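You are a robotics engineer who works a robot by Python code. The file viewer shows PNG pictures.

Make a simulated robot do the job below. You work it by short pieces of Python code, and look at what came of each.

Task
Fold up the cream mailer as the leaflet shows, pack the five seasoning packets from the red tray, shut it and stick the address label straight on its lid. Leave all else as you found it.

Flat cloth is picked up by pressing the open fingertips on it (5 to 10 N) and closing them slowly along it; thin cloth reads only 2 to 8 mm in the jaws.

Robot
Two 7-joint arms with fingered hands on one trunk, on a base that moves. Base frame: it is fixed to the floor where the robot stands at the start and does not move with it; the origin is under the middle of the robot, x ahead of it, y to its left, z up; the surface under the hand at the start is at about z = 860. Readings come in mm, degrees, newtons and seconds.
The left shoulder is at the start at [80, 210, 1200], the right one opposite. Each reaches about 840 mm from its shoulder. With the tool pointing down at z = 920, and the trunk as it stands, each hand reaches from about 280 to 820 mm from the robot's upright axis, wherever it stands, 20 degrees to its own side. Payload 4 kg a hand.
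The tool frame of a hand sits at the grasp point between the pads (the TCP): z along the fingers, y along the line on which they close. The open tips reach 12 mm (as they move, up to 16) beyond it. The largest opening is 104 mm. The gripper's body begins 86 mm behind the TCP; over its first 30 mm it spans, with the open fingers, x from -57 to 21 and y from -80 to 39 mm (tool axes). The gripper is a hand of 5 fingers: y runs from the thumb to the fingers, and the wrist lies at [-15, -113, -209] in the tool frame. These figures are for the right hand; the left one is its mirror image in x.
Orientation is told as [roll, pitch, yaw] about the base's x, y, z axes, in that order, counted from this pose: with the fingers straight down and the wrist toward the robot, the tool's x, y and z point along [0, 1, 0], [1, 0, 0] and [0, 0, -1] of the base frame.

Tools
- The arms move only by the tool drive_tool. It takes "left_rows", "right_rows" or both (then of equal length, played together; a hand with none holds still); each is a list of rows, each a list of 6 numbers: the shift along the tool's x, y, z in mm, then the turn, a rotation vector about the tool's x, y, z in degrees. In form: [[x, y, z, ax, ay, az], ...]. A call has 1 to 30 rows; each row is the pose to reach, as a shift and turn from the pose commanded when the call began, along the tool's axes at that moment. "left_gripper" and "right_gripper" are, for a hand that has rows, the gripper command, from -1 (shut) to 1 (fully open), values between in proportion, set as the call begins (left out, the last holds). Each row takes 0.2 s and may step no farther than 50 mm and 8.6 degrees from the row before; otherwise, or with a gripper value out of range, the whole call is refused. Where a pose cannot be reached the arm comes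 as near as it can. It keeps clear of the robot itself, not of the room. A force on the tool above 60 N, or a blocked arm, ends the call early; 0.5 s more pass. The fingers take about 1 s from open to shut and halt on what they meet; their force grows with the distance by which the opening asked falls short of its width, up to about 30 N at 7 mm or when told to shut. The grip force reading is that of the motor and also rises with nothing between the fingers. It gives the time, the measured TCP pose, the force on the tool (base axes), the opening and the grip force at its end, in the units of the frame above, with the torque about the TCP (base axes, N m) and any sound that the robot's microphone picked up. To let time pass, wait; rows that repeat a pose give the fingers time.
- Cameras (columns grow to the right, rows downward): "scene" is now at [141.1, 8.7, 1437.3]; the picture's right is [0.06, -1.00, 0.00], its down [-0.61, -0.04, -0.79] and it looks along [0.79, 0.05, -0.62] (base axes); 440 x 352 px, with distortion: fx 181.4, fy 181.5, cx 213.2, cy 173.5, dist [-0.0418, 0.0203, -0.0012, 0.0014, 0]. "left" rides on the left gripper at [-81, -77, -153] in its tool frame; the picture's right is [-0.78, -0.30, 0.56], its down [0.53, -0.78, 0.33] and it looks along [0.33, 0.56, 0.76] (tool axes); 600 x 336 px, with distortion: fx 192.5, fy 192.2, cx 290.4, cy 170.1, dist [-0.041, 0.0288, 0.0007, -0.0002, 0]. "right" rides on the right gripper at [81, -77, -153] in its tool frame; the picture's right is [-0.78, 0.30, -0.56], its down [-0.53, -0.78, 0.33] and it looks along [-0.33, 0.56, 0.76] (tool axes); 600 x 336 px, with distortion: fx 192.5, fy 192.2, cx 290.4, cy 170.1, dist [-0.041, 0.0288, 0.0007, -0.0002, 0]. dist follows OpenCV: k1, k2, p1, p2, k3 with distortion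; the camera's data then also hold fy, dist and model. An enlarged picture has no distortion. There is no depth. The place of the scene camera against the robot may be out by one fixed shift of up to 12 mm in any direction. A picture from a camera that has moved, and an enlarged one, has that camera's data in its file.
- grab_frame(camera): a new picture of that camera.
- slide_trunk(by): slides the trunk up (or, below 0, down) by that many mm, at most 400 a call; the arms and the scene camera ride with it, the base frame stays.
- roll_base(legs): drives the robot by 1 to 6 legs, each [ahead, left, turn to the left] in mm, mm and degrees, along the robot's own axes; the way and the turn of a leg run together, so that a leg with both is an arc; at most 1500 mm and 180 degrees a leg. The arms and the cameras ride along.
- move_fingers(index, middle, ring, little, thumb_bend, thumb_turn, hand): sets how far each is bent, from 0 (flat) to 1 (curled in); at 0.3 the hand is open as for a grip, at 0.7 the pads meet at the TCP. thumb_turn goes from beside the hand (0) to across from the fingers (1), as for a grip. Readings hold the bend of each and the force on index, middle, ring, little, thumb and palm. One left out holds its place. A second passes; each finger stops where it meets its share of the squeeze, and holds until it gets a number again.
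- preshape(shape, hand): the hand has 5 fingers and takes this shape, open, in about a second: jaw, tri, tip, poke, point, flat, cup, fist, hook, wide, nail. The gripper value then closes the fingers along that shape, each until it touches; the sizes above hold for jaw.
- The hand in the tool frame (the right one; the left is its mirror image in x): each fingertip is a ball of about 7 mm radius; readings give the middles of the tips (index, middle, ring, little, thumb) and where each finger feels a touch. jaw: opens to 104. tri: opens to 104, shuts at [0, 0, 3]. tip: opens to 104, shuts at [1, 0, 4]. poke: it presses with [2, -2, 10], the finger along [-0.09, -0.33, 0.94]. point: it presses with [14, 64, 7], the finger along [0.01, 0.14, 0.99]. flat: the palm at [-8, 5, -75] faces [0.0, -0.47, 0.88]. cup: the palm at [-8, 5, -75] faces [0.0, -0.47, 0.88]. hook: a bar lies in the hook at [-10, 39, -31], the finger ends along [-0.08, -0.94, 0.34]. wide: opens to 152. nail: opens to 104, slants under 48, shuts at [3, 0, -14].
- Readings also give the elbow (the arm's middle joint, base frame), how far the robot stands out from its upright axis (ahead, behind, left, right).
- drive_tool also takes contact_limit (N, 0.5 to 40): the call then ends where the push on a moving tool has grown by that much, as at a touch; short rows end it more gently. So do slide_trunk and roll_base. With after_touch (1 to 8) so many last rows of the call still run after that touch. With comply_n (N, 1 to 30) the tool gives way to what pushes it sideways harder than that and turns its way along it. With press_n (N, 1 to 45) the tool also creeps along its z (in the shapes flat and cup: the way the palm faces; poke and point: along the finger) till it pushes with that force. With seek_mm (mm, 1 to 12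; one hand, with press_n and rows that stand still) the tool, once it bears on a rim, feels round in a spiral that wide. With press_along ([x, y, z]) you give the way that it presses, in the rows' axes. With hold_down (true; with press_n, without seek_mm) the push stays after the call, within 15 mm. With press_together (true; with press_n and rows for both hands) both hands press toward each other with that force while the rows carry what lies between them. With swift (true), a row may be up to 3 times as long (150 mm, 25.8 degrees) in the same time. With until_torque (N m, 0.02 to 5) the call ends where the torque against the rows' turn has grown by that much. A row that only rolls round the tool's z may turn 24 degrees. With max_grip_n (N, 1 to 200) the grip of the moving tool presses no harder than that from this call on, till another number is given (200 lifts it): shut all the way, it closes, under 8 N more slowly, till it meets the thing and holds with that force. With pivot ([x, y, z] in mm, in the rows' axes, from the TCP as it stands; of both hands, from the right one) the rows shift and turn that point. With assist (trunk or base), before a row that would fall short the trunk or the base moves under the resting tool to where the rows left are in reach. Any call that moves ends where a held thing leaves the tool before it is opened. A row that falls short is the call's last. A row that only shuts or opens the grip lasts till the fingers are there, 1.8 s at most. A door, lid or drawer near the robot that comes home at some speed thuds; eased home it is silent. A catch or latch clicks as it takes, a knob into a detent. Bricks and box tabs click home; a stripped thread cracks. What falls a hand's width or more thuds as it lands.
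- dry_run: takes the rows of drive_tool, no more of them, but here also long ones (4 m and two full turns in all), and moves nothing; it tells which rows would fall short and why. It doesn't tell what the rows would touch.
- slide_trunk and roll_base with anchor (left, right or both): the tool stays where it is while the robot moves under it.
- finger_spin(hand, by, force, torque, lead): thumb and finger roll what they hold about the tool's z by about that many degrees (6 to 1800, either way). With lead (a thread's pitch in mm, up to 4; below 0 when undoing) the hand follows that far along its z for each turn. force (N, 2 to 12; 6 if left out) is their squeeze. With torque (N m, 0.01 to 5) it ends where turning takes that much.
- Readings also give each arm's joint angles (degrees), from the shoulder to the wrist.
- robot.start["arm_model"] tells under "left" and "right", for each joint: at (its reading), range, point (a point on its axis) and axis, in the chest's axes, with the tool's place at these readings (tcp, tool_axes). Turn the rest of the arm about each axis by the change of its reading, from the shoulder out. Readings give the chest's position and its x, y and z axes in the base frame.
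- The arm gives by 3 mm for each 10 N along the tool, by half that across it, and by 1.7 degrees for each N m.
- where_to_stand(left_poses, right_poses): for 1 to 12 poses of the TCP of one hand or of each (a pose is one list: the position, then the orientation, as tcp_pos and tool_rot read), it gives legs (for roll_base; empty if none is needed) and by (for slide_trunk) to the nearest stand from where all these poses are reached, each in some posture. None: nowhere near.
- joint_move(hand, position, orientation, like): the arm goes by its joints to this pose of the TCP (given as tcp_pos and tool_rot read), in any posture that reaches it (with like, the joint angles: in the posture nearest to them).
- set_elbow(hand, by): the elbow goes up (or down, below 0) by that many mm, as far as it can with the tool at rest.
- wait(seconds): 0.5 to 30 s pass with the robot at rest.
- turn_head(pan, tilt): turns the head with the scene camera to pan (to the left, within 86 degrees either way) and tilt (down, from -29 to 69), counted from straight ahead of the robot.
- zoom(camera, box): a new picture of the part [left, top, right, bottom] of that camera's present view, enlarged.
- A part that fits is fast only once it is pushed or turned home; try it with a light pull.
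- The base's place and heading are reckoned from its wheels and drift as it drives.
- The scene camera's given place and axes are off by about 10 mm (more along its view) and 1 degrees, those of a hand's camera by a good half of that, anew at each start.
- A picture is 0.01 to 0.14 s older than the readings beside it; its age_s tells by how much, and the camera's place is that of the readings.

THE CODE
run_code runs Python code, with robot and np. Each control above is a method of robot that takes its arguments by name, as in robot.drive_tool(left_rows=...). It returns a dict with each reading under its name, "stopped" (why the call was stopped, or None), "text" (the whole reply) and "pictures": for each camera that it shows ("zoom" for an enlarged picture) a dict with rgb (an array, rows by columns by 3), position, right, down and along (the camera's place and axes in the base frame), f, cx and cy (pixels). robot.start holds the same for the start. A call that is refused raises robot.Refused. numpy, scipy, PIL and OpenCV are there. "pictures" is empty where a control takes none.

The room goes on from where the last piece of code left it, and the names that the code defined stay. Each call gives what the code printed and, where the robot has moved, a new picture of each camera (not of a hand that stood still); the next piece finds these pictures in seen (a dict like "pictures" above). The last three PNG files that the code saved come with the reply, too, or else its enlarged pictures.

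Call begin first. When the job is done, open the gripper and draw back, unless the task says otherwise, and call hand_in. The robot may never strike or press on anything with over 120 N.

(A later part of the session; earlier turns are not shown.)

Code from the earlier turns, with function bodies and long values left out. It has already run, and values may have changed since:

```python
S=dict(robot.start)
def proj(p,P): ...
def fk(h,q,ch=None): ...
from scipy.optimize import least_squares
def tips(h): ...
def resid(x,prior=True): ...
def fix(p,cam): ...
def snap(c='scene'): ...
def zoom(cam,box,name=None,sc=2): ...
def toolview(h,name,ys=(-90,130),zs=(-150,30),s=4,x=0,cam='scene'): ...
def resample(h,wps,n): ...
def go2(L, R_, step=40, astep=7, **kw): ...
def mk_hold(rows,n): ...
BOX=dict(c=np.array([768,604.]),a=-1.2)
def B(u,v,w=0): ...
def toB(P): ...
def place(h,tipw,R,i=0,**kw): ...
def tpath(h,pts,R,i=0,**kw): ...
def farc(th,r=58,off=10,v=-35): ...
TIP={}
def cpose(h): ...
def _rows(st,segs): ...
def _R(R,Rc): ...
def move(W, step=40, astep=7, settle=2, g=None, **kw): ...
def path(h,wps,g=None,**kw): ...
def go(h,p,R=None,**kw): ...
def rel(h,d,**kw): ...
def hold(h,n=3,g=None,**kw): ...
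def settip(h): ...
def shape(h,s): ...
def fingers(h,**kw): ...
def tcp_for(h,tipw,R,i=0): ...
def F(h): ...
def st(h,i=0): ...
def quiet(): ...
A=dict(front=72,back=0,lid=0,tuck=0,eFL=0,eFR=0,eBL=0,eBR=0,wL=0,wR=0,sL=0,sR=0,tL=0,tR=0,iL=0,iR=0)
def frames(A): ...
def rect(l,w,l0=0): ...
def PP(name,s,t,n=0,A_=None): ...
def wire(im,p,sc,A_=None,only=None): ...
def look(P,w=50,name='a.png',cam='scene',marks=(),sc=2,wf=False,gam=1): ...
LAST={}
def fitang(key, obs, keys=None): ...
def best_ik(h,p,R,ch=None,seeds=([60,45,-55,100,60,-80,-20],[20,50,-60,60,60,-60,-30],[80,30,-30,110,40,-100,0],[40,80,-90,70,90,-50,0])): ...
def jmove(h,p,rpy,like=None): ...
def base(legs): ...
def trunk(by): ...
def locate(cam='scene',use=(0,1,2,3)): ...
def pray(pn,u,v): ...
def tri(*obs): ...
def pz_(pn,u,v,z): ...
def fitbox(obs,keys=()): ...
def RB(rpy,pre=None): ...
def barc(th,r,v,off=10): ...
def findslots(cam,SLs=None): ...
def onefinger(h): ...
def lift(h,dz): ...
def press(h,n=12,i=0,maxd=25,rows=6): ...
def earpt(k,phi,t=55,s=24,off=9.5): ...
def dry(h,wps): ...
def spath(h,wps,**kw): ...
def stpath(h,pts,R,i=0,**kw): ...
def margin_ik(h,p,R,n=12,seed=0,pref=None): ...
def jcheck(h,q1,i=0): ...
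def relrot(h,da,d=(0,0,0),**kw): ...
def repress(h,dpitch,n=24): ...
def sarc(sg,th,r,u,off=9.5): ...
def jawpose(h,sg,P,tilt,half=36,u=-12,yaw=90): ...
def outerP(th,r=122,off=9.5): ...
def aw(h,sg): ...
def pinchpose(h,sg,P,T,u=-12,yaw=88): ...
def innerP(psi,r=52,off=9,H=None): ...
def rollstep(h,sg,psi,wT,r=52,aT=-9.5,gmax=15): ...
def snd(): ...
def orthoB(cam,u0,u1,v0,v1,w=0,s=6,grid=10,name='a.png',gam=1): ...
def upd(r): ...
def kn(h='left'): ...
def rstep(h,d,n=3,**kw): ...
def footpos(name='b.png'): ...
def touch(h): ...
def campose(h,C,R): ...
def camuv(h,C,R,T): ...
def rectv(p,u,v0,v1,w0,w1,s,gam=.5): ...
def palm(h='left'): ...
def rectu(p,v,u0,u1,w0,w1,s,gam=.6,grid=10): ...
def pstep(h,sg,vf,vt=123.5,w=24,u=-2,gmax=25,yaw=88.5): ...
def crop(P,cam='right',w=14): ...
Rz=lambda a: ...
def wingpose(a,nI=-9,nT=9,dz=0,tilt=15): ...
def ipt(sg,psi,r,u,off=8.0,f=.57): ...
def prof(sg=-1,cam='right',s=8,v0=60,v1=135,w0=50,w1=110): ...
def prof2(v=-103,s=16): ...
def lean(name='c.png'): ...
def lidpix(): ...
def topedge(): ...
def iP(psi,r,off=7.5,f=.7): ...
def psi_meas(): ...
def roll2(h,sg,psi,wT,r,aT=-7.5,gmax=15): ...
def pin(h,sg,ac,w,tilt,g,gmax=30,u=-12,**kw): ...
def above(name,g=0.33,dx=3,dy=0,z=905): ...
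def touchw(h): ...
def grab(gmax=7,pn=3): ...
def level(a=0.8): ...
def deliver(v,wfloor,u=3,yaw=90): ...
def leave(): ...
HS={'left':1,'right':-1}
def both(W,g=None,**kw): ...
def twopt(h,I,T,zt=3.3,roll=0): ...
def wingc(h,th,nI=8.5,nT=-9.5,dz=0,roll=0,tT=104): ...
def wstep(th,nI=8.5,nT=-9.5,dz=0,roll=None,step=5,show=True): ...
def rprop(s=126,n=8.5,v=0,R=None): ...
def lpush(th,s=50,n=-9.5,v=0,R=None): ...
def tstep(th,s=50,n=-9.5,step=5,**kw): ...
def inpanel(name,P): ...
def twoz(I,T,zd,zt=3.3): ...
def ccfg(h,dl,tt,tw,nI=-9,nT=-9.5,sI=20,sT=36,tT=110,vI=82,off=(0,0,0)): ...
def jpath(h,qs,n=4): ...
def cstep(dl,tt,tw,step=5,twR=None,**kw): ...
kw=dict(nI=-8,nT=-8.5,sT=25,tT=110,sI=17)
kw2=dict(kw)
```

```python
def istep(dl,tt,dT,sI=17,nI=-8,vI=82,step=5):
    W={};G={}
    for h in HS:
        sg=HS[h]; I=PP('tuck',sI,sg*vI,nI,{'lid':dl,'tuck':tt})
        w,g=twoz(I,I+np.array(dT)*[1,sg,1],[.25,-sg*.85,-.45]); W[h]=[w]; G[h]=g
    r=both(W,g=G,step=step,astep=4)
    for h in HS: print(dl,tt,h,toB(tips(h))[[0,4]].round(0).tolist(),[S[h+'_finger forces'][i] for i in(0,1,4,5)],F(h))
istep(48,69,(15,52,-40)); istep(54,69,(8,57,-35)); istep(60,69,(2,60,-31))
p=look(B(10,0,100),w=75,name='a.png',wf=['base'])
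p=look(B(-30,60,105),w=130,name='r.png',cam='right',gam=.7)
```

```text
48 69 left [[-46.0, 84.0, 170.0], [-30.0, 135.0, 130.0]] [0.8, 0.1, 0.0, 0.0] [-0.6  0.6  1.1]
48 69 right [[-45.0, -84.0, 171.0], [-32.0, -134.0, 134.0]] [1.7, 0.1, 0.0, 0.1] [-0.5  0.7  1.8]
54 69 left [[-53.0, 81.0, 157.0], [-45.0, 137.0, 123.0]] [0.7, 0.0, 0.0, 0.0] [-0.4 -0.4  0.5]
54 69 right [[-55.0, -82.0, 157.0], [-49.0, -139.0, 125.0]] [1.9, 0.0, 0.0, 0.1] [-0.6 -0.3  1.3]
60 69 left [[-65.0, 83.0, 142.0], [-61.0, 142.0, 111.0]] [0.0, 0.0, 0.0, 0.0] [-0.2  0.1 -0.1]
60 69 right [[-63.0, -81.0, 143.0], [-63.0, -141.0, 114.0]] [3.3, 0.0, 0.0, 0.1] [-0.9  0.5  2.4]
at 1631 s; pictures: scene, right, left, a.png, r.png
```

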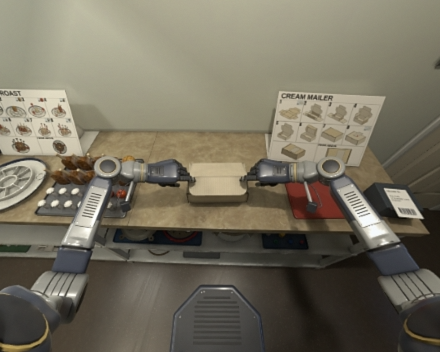

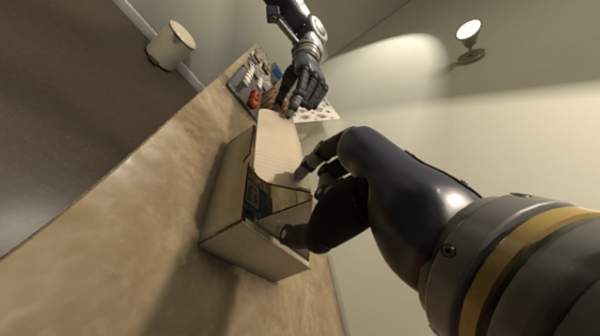

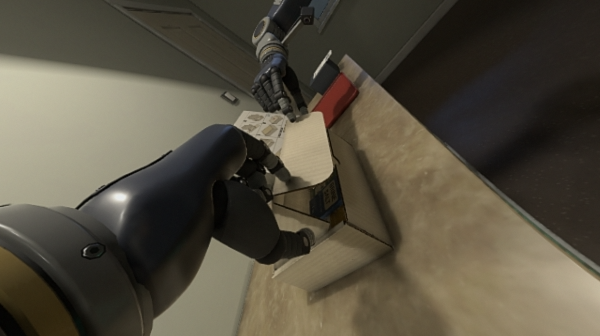

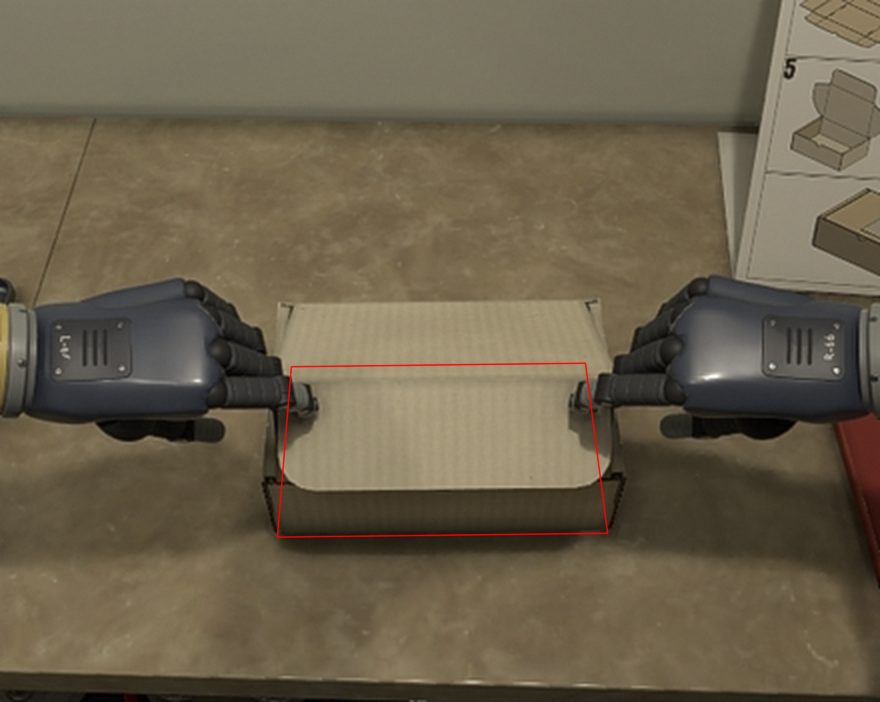

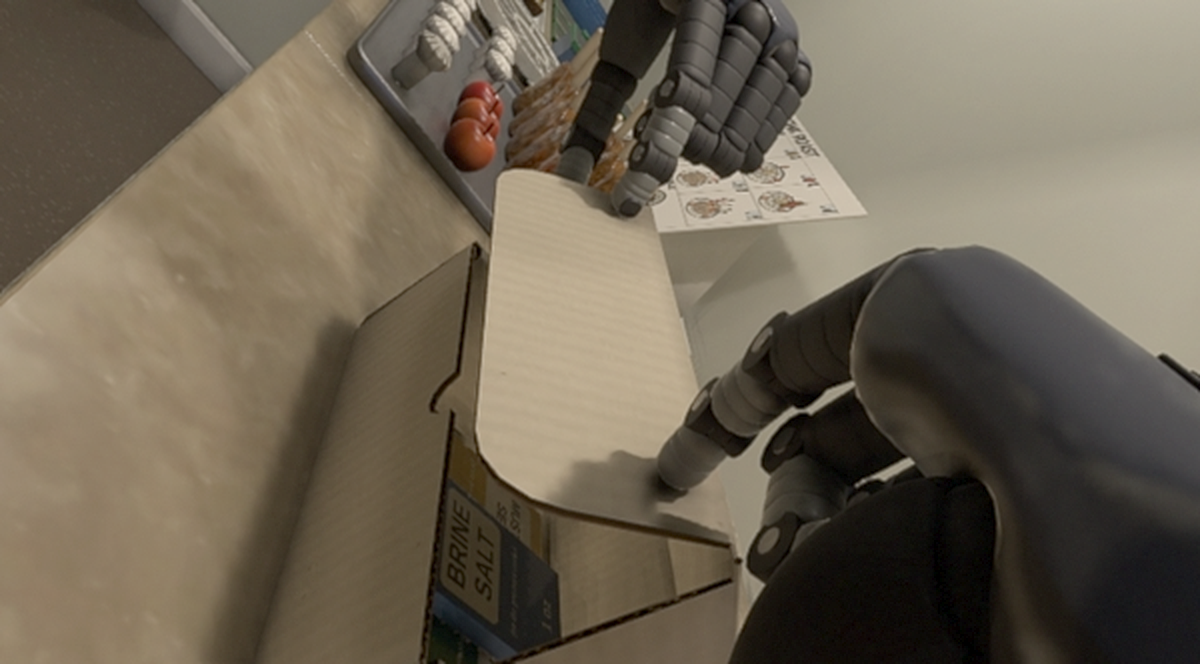

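```python
istep(53,67,(2,60,-31)); istep(47,65,(2,60,-31)); istep(42,64,(2,60,-31),nI=-12)
W={h:[(cpose(h)[0]+[-8,0,25],cpose(h)[1]),(cpose(h)[0]+[-15,HS[h]*60,60],cpose(h)[1])] for h in HS}
both(W,step=12)
p=look(B(10,0,100),w=75,name='a.png')
p=look(B(-10,0,110),w=100,name='r.png',cam='right',gam=.7)
p=look(B(-10,0,110),w=100,name='l.png',cam='left',gam=.7)
```

```text
53 67 left [[-53.0, 83.0, 157.0], [-50.0, 143.0, 127.0]] [0.1, 0.0, 0.0, 0.0] [ 0.2 -0.1  0.1]
53 67 right [[-54.0, -83.0, 159.0], [-54.0, -143.0, 129.0]] [0.3, 0.0, 0.0, 0.0] [-0.1  0.1 -0. ]
47 65 left [[-44.0, 81.0, 174.0], [-41.0, 141.0, 145.0]] [0.0, 0.1, 0.1, 0.1] [-0.1  0.1 -0.1]
47 65 right [[-44.0, -82.0, 171.0], [-44.0, -141.0, 140.0]] [0.1, 0.0, 0.0, 0.0] [-0.2 -0.3 -0.1]
42 64 left [[-36.0, 83.0, 185.0], [-32.0, 143.0, 156.0]] [0.0, 0.0, 0.0, 0.0] [-0.4  0.2 -0.2]
42 64 right [[-35.0, -83.0, 189.0], [-35.0, -142.0, 159.0]] [0.1, 0.0, 0.0, 0.0] [ 0.1 -0.2  0.1]
at 1638 s; pictures: scene, right, left, a.png, r.png, l.png
```

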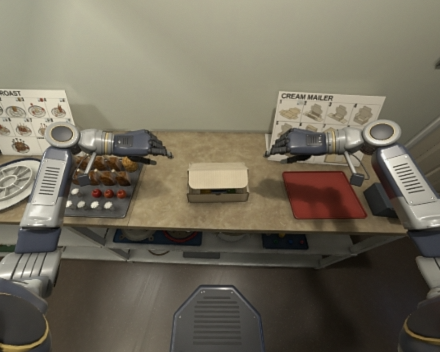

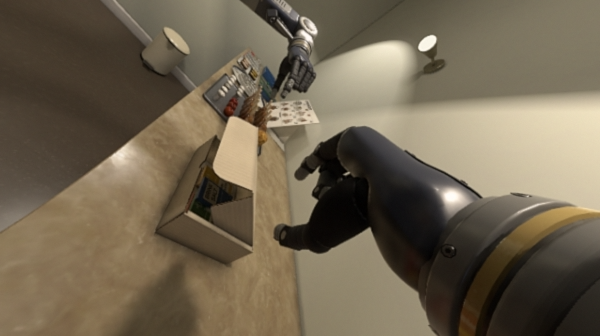

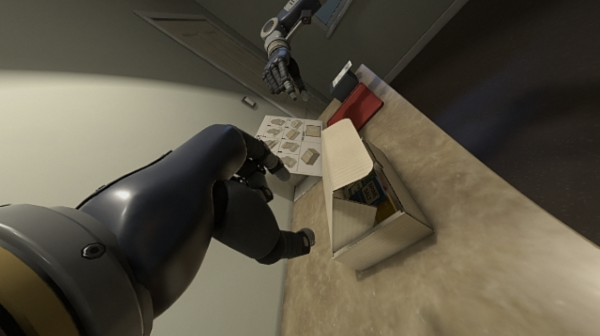

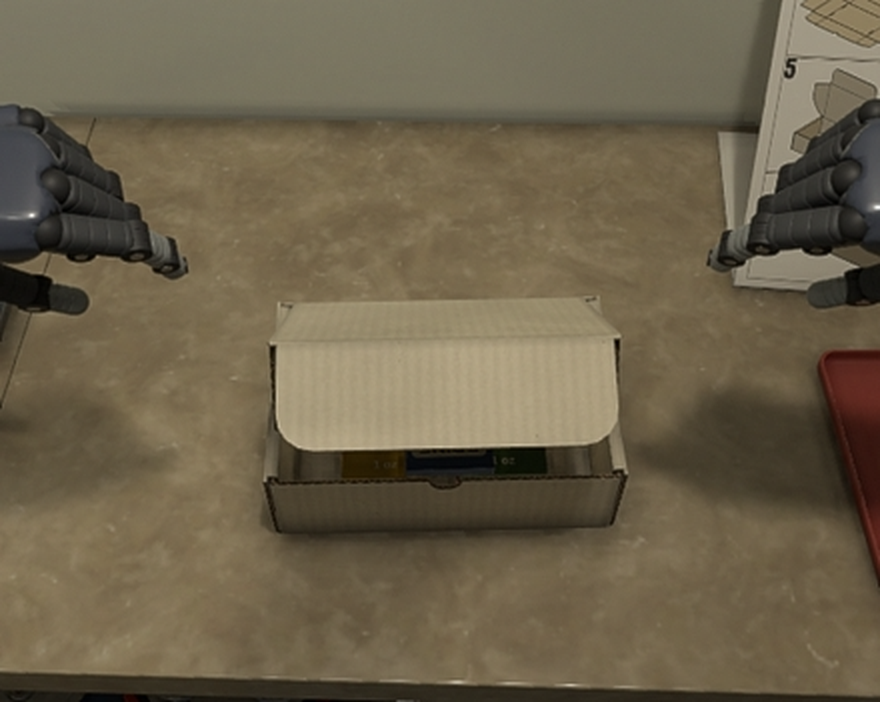

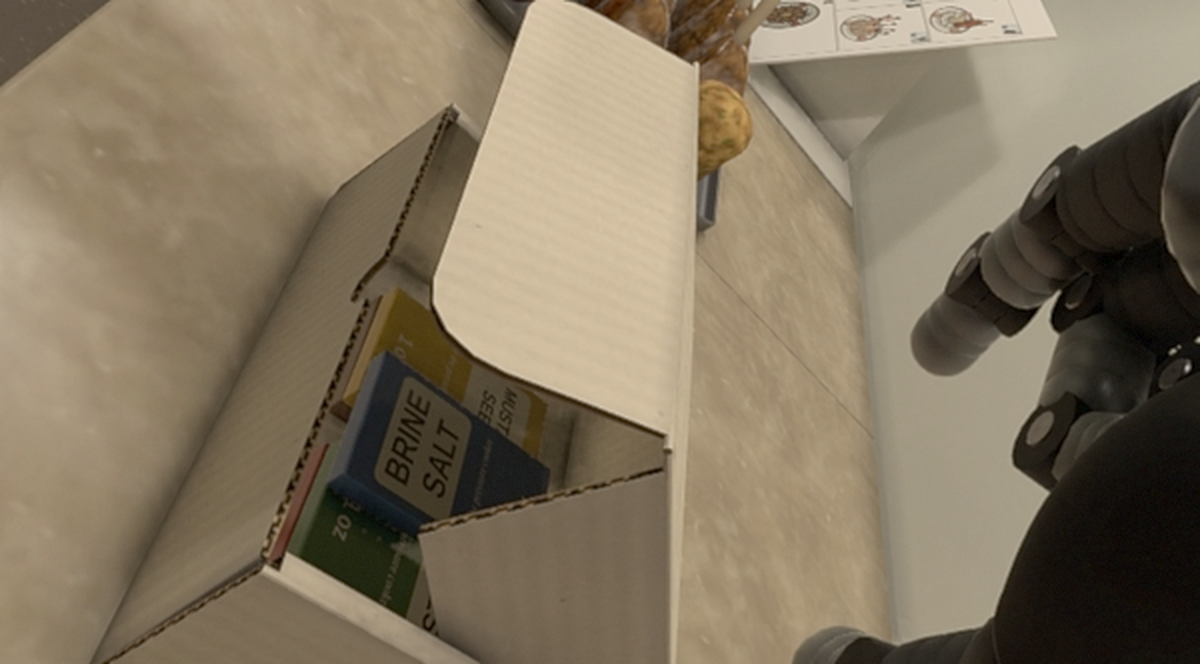

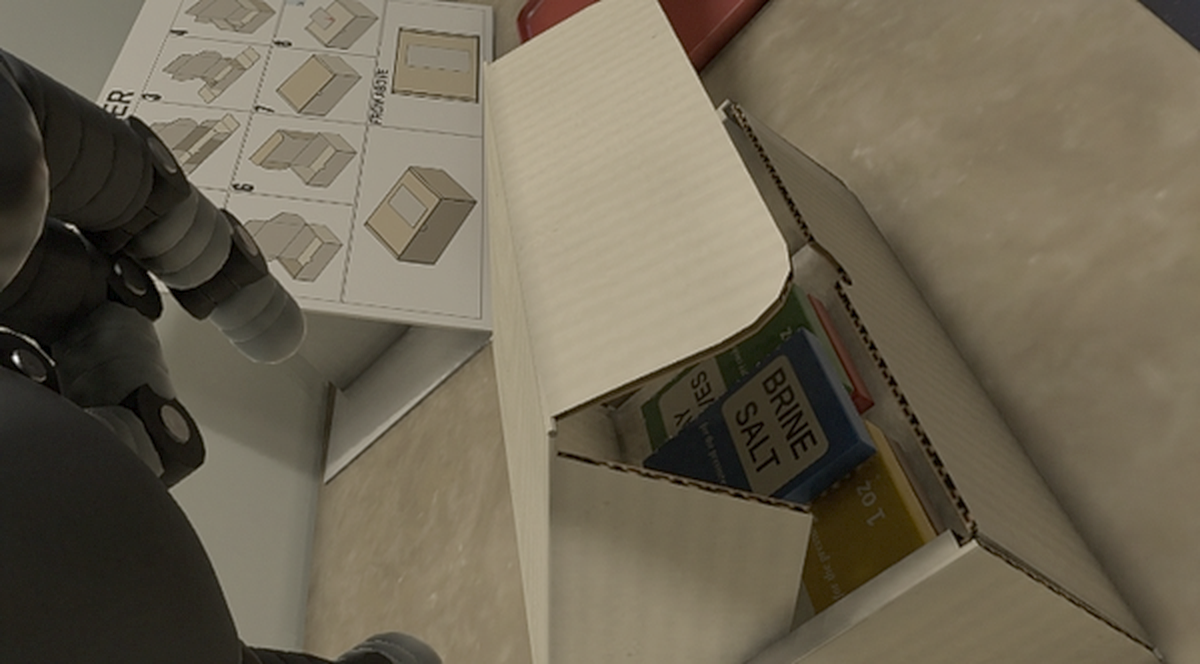

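```python
A.update(lid=52,tuck=63,wL=88,wR=88)
fitbox([('a','sL',73,-76,268,481),('a','sR',73,-76,623,473),('a','sL',0,-76,280,530),('a','sR',0,-76,609,524),('a','sL',73,76,280,303),('a','sR',73,76,597,297),('a','tuck',64,0,447,448),('a','lid',145.5,-106,620,339),('a','lid',145.5,106,270,344),
 ('r','lid',145.5,-106,667,447),('r','lid',145.5,106,696,64),('r','wR',63,117,420,526),('r','sR',73,-76,270,560),('r','sL',73,-76,453,108),('r','tuck',64,-84,433,290),('l','lid',145.5,106,554,432),('l','lid',145.5,-106,486,63),('l','wL',63,117,810,506),('l','sL',73,-76,973,538),('l','sR',73,-76,730,105),('l','tuck',64,84,792,268)],['lid','tuck','back'])
p=look(B(10,0,100),w=75,name='a.png',wf=['lid','tuck','sL','sR','front'])
p=look(B(-10,0,110),w=100,name='r.png',cam='right',gam=.7,wf=['lid','tuck','sL','sR','front','wR'])
for d in (52,58,62,64,66,68):
    print(d,[ (t,toB(PP('tuck',64,0,-1.5,{'lid':d,'tuck':t}))[[0,2]].round(1).tolist()) for t in (95,100,103,106)])
print(toB(PP('front',71,0,1.5)))
```

```text
BOX [788.6 545.3] 1.87 {'lid': 47.6, 'tuck': 62.4, 'back': 91.4} res [ 0.  -0.8 -2.1 -0.   0.9  3.6 -3.   2.8  2.2 -1.3 -3.8 -1.6 -0.2 -3.2  0.3 -0.6 -2.5  1.5 -2.2  1.5 -2.2 -3.  -1.4 -4.6 -0.5 -4.1  1.2 -2.5  0.3
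  4.7  1.9  2.8  2.9  2.3  0.6 -1.6 -5.9 -4.8 -2.   0.2 -5.2 -1.3]
52 [(95, [-78.4, 102.5]), (100, [-73.5, 99.7]), (103, [-70.5, 98.2]), (106, [-67.5, 96.8])]
58 [(95, [-81.0, 86.5]), (100, [-75.9, 84.2]), (103, [-72.8, 83.0]), (106, [-69.6, 82.0])]
62 [(95, [-81.8, 75.7]), (100, [-76.6, 73.7]), (103, [-73.3, 72.8]), (106, [-70.1, 72.0])]
64 [(95, [-81.9, 70.3]), (100, [-76.6, 68.5]), (103, [-73.4, 67.7]), (106, [-70.1, 67.0])]
66 [(95, [-81.8, 64.8]), (100, [-76.5, 63.3]), (103, [-73.2, 62.5]), (106, [-69.9, 62.0])]
68 [(95, [-81.6, 59.4]), (100, [-76.2, 58.0]), (103, [-72.9, 57.4]), (106, [-69.6, 57.0])]
[-78.    0.   69.5]
at 1638 s; pictures: a.png, r.png
```

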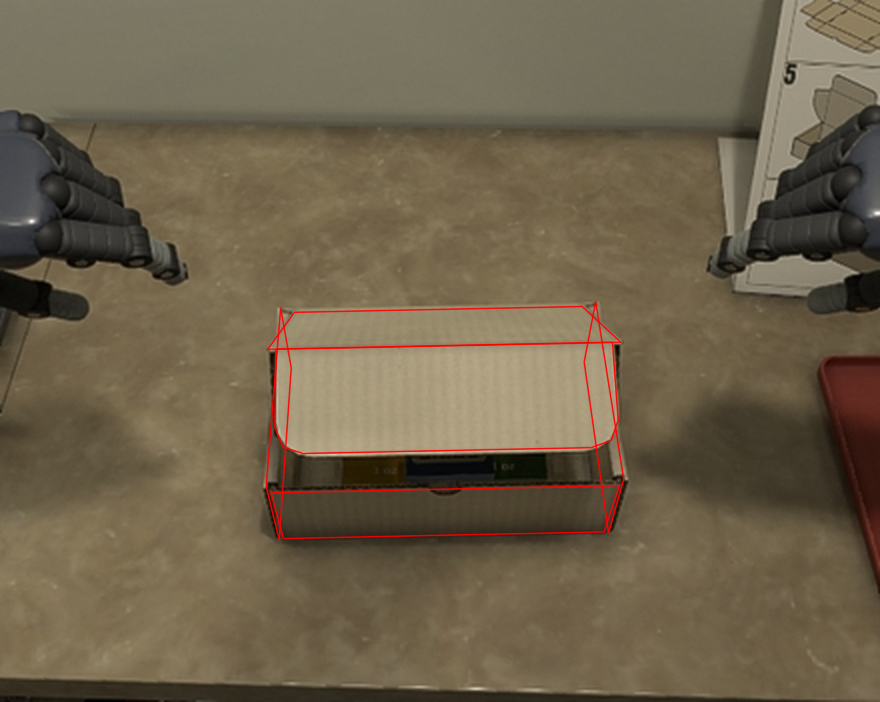

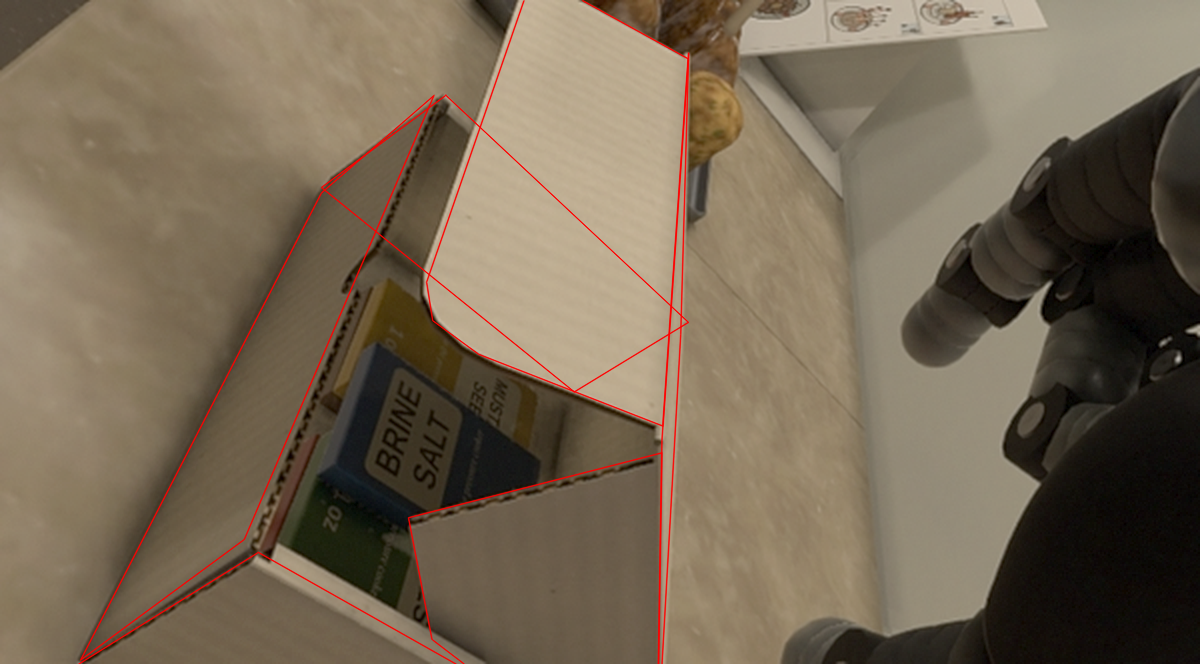

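```python
A['front']=89
move({h:[cpose(h)] for h in HS},g={'left':0.5,'right':0.4},settle=4)
for h in HS: settip(h); print(TIP[h])
def bstop(u=86,v=-80,w=57,R=None): return tcp_for('right',B(u,v,w),RB([0,-18,65]) if R is None else R,0)
def tpush(dl,tt,s=38,n=-8.5,v=-74,R=None): return tcp_for('left',PP('tuck',s,v,n,{'lid':dl,'tuck':tt}),RB([0,-42,-25]) if R is None else R,4)
for h,w in (('right',bstop()),('left',tpush(48,62)),('left',tpush(54,104)),('left',tpush(70,104))):
    p,R=w; print(h,toB(p+TIP[h]@R.T)[[0,1,4]].round(0).tolist(),'wrist',(p+R@[15*HS[h],-113,-209]).round(0),'cam',toB(p+R@[-81*HS[h],-77,-153]).round(0),[(round(m,2),q.round(0).tolist()) for m,q in margin_ik(h,p,R,n=5)][:2])
print(S['stands out'],S['trunk travel left (down, up)'])
```

```text
[[ -0.2  45.4   4.4]
 [  8.8  -4.3 -47.4]
 [ 24.   -6.8 -55.4]
 [ 35.6  -7.8 -61.7]
 [  0.  -47.2   2.8]]
[[  0.3  42.7   3.9]
 [ -9.2  -3.7 -46.7]
 [-25.   -7.3 -54.8]
 [-36.7  -7.8 -62.3]
 [ -0.2 -44.3   3. ]]
right [[86.0, -80.0, 57.0], [69.0, -138.0, 91.0], [51.0, -155.0, 31.0]] wrist [ 807.  265. 1074.] cam [ -56. -193.  169.] [(np.float64(0.56), [21.0, 48.0, -37.0, 37.0, 83.0, -64.0, -84.0])]
left [[-12.0, -104.0, 219.0], [-74.0, -65.0, 224.0], [-76.0, -74.0, 158.0]] wrist [ 546.  558. 1135.] cam [-224.  -94.  254.] [(np.float64(0.36), [5.0, 14.0, -53.0, 99.0, -33.0, -38.0, 44.0])]
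left [[-5.0, -104.0, 180.0], [-66.0, -65.0, 186.0], [-68.0, -74.0, 120.0]] wrist [ 554.  558. 1096.] cam [-217.  -94.  215.] [(np.float64(0.36), [7.0, 12.0, -53.0, 92.0, -40.0, -32.0, 50.0]), (np.float64(0.47), [17.0, 17.0, -69.0, 92.0, -41.0, -35.0, 58.0])]
left [[-13.0, -104.0, 139.0], [-74.0, -65.0, 145.0], [-76.0, -74.0, 79.0]] wrist [ 545.  558. 1055.] cam [-225.  -94.  175.] [(np.float64(0.34), [2.0, 8.0, -47.0, 87.0, -52.0, -25.0, 59.0]), (np.float64(0.42), [14.0, 10.0, -62.0, 87.0, -52.0, -28.0, 64.0])]
[544.0, 270.0, 453.0, 502.0] [-697.0, 143.0]
at 1640 s; pictures: scene, right, left
```

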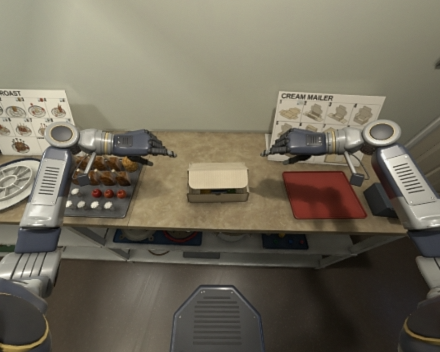

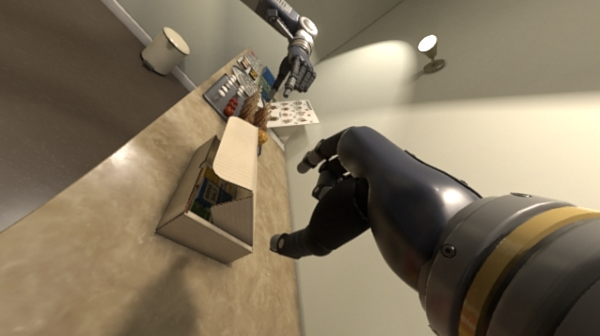

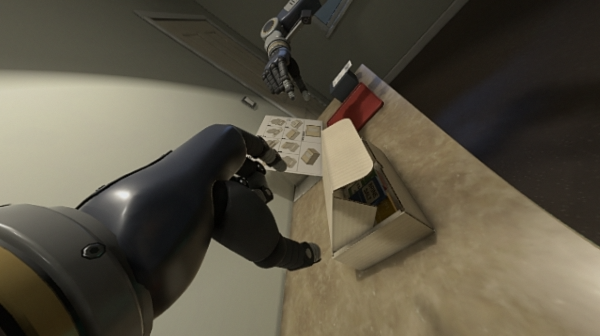

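```python
RBS=RB([0,-18,68])
both({'right':[bstop(100,-130,200,RBS),bstop(98,-84,120,RBS),bstop(96,-82,60,RBS)]},step=20)
RTP=RB([0,-42,-20])
both({'left':[tcp_for('left',B(-120,60,230),RB([0,-38,-55]),4),tpush(48,62,n=-45,R=RTP),tpush(48,62,n=-16,R=RTP)]},step=20)
for h in HS: print(h,toB(tips(h)).round(0).tolist(),S[h+'_finger forces'],F(h),S[h+'_joint angles'])
p=look(B(10,-60,100),w=60,name='a.png',wf=['lid','tuck','sL','sR','front'])
p=look(B(0,-100,90),w=130,name='r.png',cam='right',gam=.7,wf=['lid','tuck','sR','front'])
p=look(B(-70,-70,120),w=110,name='l.png',cam='left',gam=.7)
```

```text
left [[-9.0, -99.0, 224.0], [-74.0, -66.0, 230.0], [-75.0, -49.0, 234.0], [-76.0, -37.0, 238.0], [-75.0, -74.0, 164.0]] [0.0, 0.0, 0.0, 0.0, 0.1, 0.0] [ 0.6 -0.4 -0.1] [3.7, 16.5, -56.3, 99.6, -40.0, -47.2, 51.5]
right [[95.0, -81.0, 59.0], [81.0, -140.0, 93.0], [94.0, -151.0, 100.0], [103.0, -158.0, 107.0], [64.0, -158.0, 33.0]] [0.0, 0.0, 0.0, 0.0, 0.1, 0.0] [-0.2  0.1 -0.1] [23.6, 57.4, -63.9, 30.2, 110.6, -60.1, -89.9]
at 1648 s; pictures: scene, right, left, a.png, r.png, l.png
```

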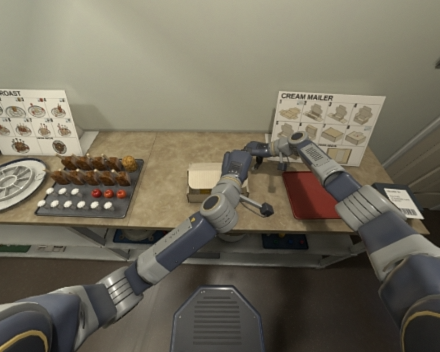

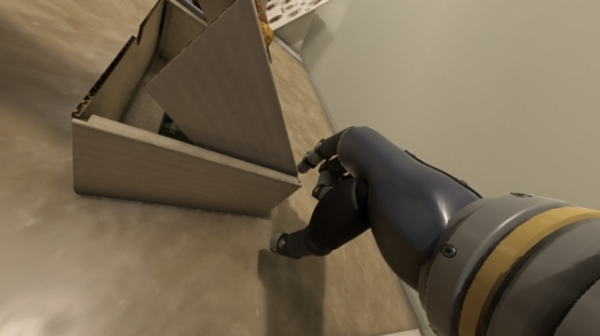

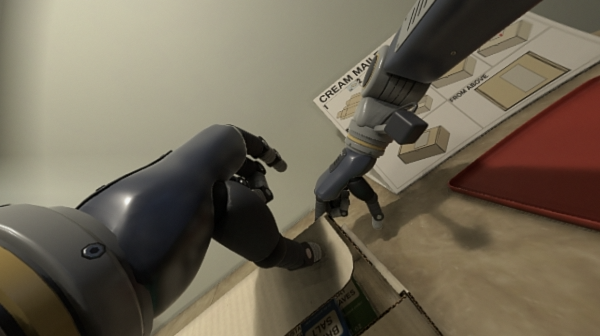

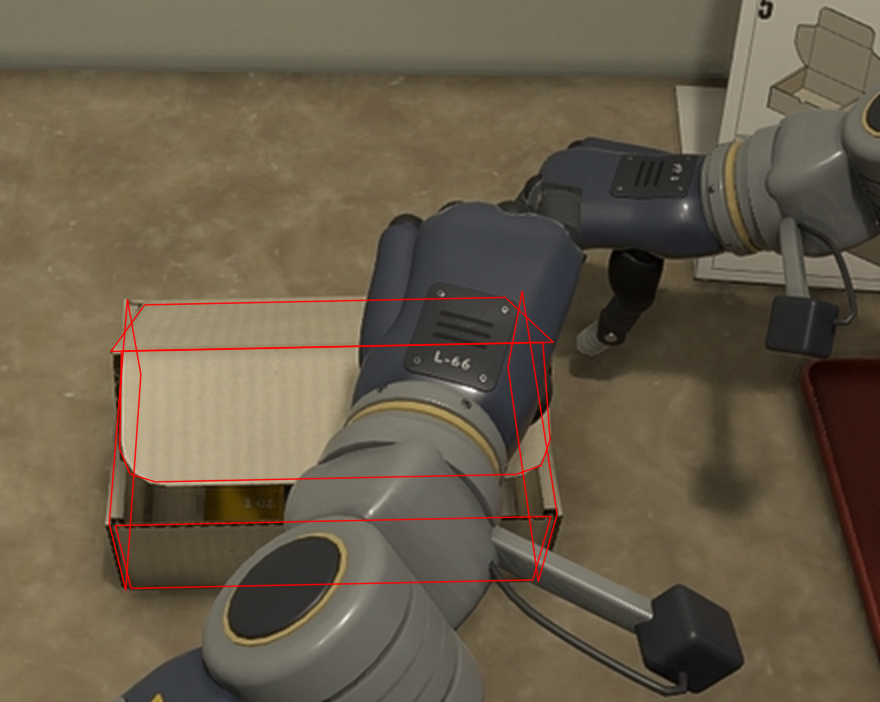

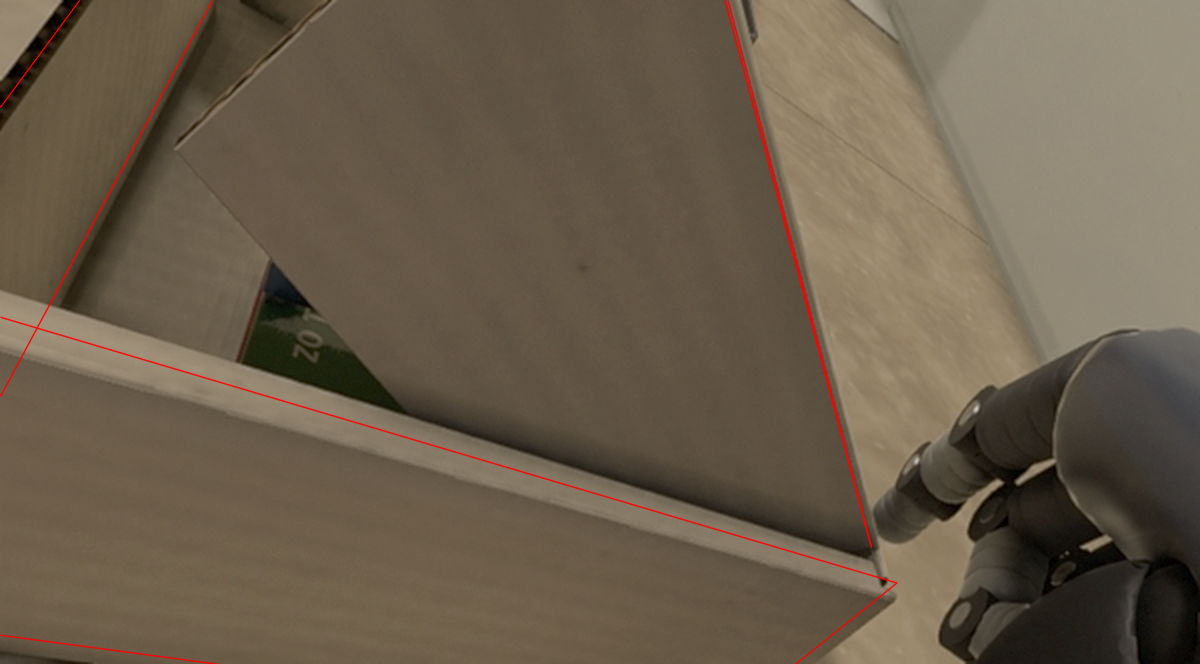

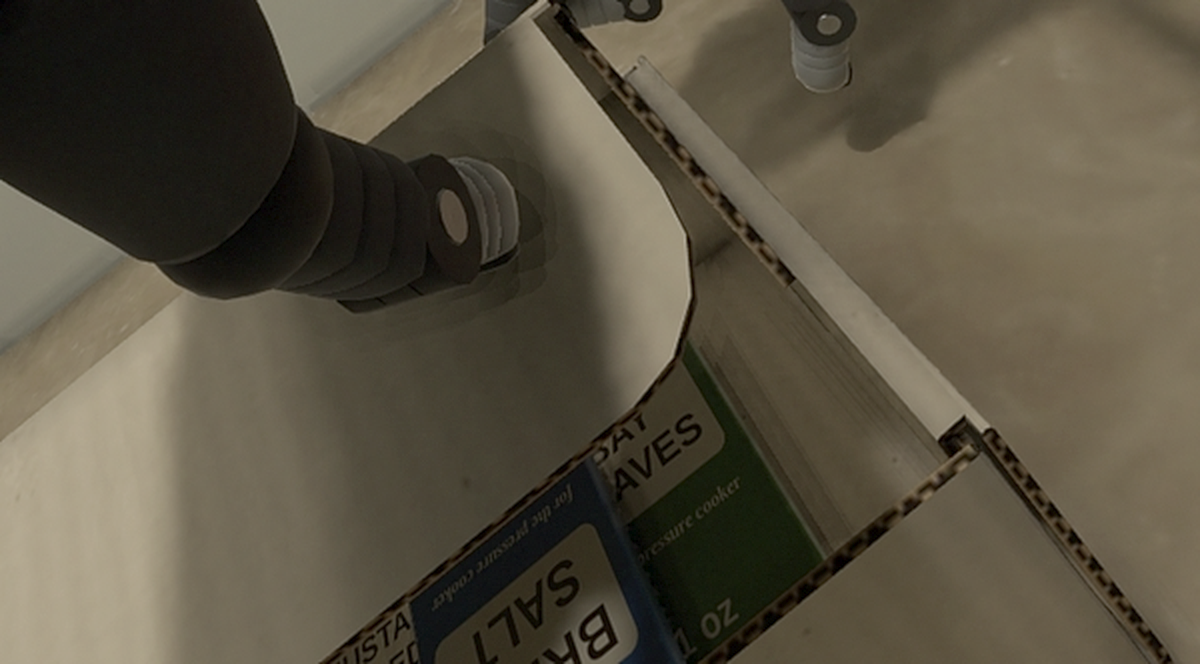

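```python
both({'right':[bstop(86,-82,60,RBS)]},step=4); print(toB(tips('right'))[0],S['right_finger forces'],F('right'))
def pstep2(dl,tt,step=4,**k):
    both({'left':[tpush(dl,tt,R=RTP,**k)]},step=step)
    print(dl,tt,toB(tips('left'))[4].round(1),S['left_finger forces'],F('left'),'|',toB(tips('right'))[0].round(1),S['right_finger forces'][:2],F('right'))
for dl,tt in ((48,64),(50,73),(52,82),(53,90)): pstep2(dl,tt)
p=look(B(-50,-100,95),w=110,name='r.png',cam='right',gam=.7,wf=['sR','front'])
p=look(B(-70,-70,100),w=110,name='l.png',cam='left',gam=.7)
```

```text
[ 86.8 -81.5  58.6] [0.0, 0.0, 0.0, 0.1, 0.0, 0.0] [-0.1  0.1 -0.2]
48 64 [-73.5 -71.1 158.5] [0.0, 0.1, 0.0, 0.0, 0.9, 0.0] [-0.2 -0.4  0.7] | [ 86.7 -81.5  58.9] [0.1, 0.0] [ 0.1  0.2 -0.1]
50 73 [-76.5 -73.1 145.4] [0.0, 0.1, 0.0, 0.0, 1.8, 0.0] [-0.8  0.2  1.7] | [ 86.7 -81.4  58.8] [0.0, 0.1] [-0.4  0.4  0.4]
52 82 [-77.2 -73.2 136.1] [0.0, 0.0, 0.0, 0.0, 2.5, 0.0] [-1.6 -0.3  2. ] | [ 86.5 -81.5  58.9] [0.0, 0.1] [-0.2 -0.5 -0.2]
53 90 [-75.8 -72.4 130.4] [0.0, 0.1, 0.0, 0.0, 3.0, 0.1] [-1.7 -0.4  2.5] | [ 86.6 -81.5  58.9] [0.3, 0.0] [ 0.3 -0.2 -0. ]
at 1655 s; pictures: scene, right, left, r.png, l.png
```

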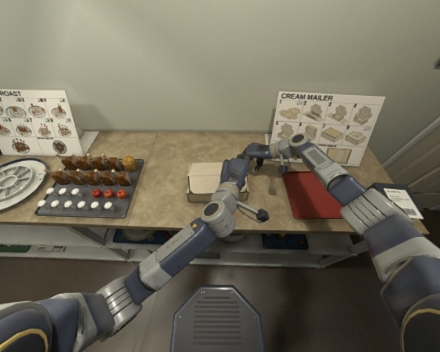

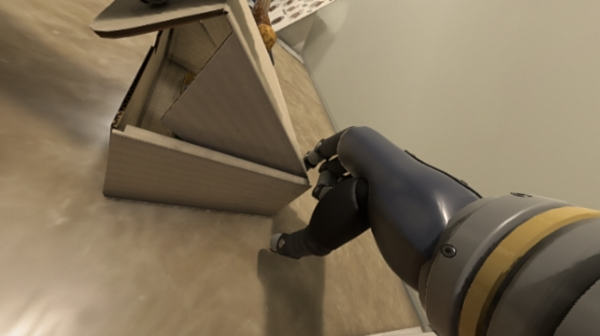

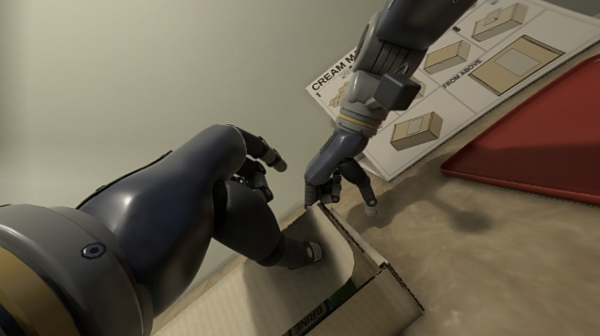

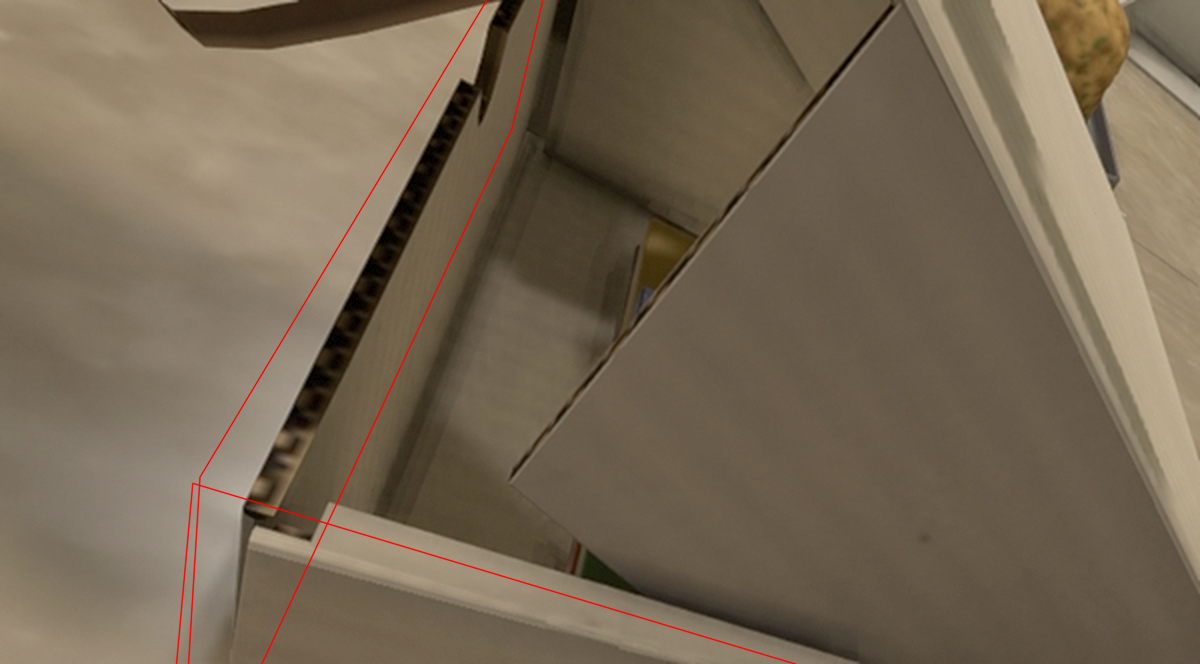

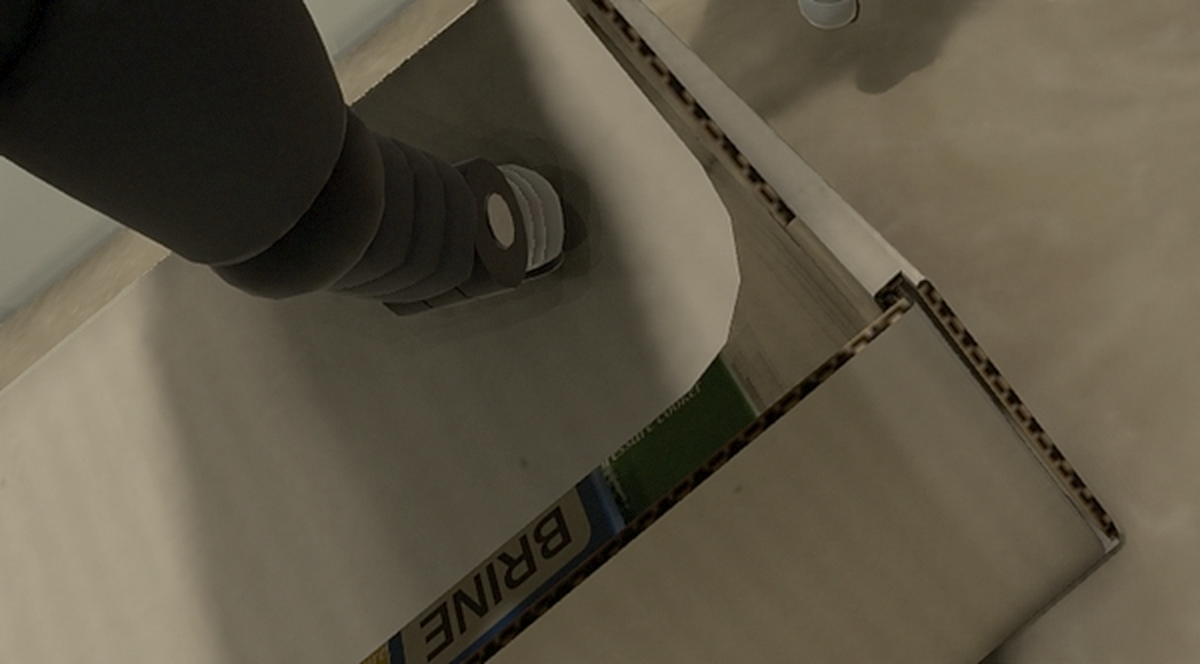

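```python
def fit2(pts,lines,keys,free=(0,1,2)):
    keys=list(keys); z0=np.r_[BOX['c'],BOX['a']]
    def px(pn,P): p=LAST[pn]; return (proj(p,P)[0]+.5)*p['sc']-.5
    def f(z):
        b=z0.copy(); b[list(free)]=z[:len(free)]; BOX['c']=b[:2].copy(); BOX['a']=b[2]; a=dict(zip(keys,z[len(free):])); r=[]
        for pn,pan,s,t,n,u,v in pts: r+=list(px(pn,PP(pan,s,t,n,a))-[u,v])
        for pn,pan,e0,e1,n,uvs in lines:
            a0=px(pn,PP(pan,*e0,n,a)); a1=px(pn,PP(pan,*e1,n,a)); d=(a1-a0)/np.linalg.norm(a1-a0)
            r+=[d[0]*(q[1]-a0[1])-d[1]*(q[0]-a0[0]) for q in uvs]
        return r
    s=least_squares(f,np.r_[z0[list(free)],[A[k] for k in keys]]); e=np.array(f(s.x)); A.update(dict(zip(keys,[round(float(v),1) for v in s.x[len(free):]])))
    print('BOX',BOX['c'],round(BOX['a'],2),{k:A[k] for k in keys},'res',e)
A.update(lid=56,tuck=82,back=90,front=90)
fit2([('r','sR',71,-76,-1.5,250,530),('r','wR',63,117,-1.5,512,482),('l','sR',71,-76,-1.5,930,284),('l','sR',0,-76,-1.5,1123,542),('l','wR',63,117,-1.5,794,219)],
 [('r','front',(71,-110),(71,-20),1.5,[(272,517),(478,90)]),('l','front',(71,-110),(71,0),1.5,[(757,417),(480,655)]),('l','tuck',(64,-84),(64,0),-1.5,[(600,465),(400,632)]),('r','lid',(60,-106),(145,-106),-1.5,[(905,5),(1190,570)])],['lid','tuck'])
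print(inpanel('tuck',tips('left')[4]),toB(PP('tuck',64,0,-1.5)),toB(PP('front',71,0,1.5)),toB(tips('right'))[0])
p=look(B(-50,-70,105),w=110,name='r.png',cam='right',gam=.7,wf=['sR','front','tuck','wR'])
p=look(B(-70,-70,100),w=110,name='l.png',cam='left',gam=.7,wf=['sR','front','tuck','wR'])
```

```text
BOX [789.  547.3] 3.6 {'lid': 58.3, 'tuck': 76.6} res [ -9.2  -4.5 -15.2   1.3  -9.7  -3.2  -4.2  -6.6   6.    4.4  -9.2   6.9 -10.1 -11.1  -1.3   1.3  -4.4 -10.2]
[ 32.1 -72.1 -10. ] [-95.2  -0.  101.8] [-73.5  -0.   69.5] [ 83.5 -86.1  58.9]
at 1655 s; pictures: r.png, l.png
```

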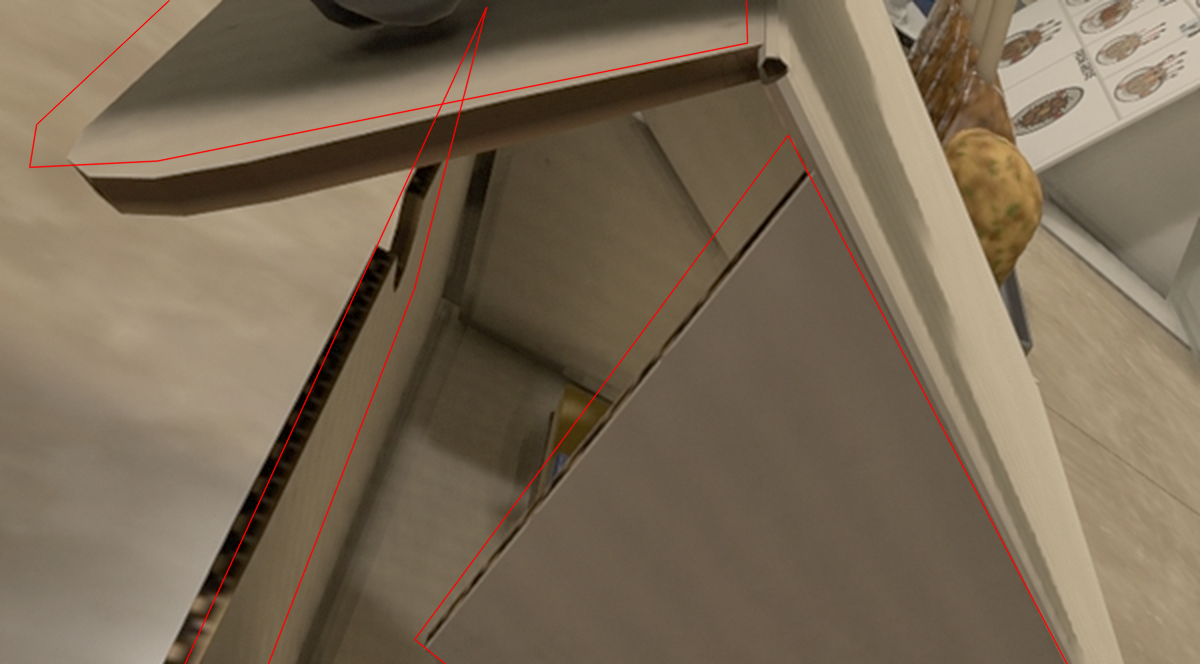

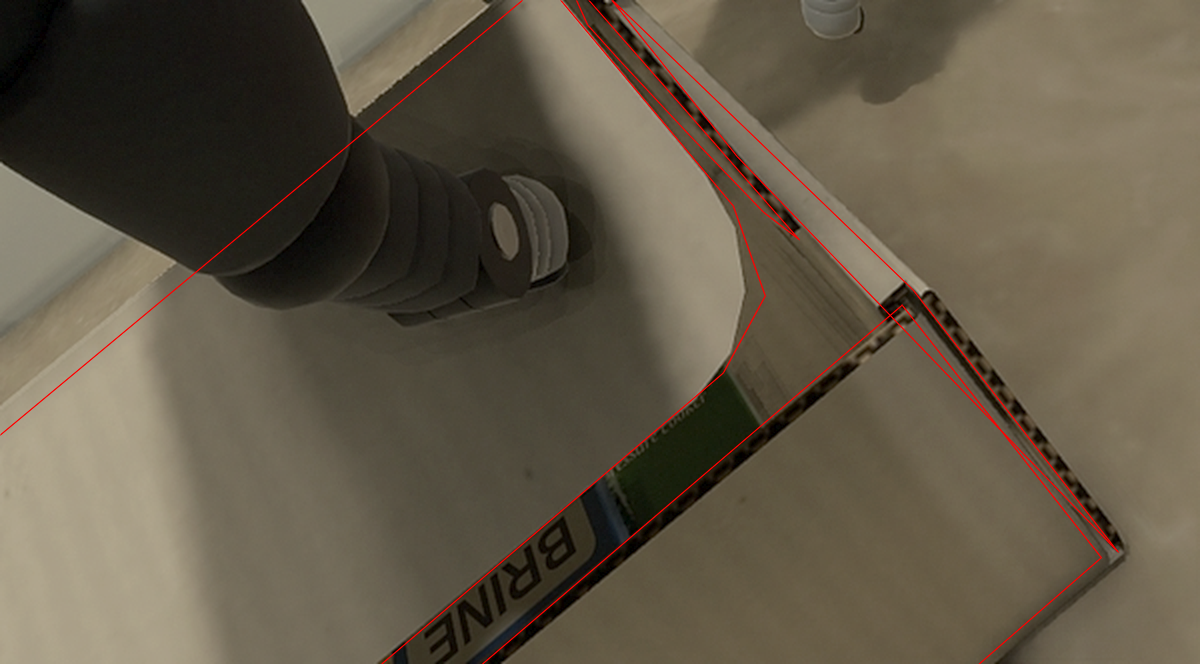

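```python
for dl,tt in ((57.5,85),(57,92),(56.5,99)): pstep2(dl,tt,s=32,n=-9,v=-72)
p=look(B(-55,-70,95),w=110,name='r.png',cam='right',gam=.7,wf=['sR','front'])
p=look(B(-70,-70,100),w=110,name='l.png',cam='left',gam=.7)
```

```text
57.5 85 [-75.8 -72.3 128.6] [0.0, 0.0, 0.0, 0.0, 3.0, 0.1] [-1.8 -0.5  2.2] | [ 83.6 -86.2  58.9] [0.7, 0.0] [0.8 0.4 0.3]
57 92 [-73.6 -71.7 124.1] [0.0, 0.0, 0.1, 0.0, 2.7, 0.0] [-2.9 -0.7  2. ] | [ 85.  -85.4  59.8] [1.9, 0.0] [ 1.4 -0.2 -0.7]
56.5 99 [-71.2 -70.1 125.8] [0.0, 0.1, 0.1, 0.1, 4.2, 0.0] [-3.4 -0.9  2.4] | [ 84.9 -85.1  60.1] [2.7, 0.0] [ 2.8  0.  -0.1]
at 1657 s; pictures: scene, left, r.png, l.png
```

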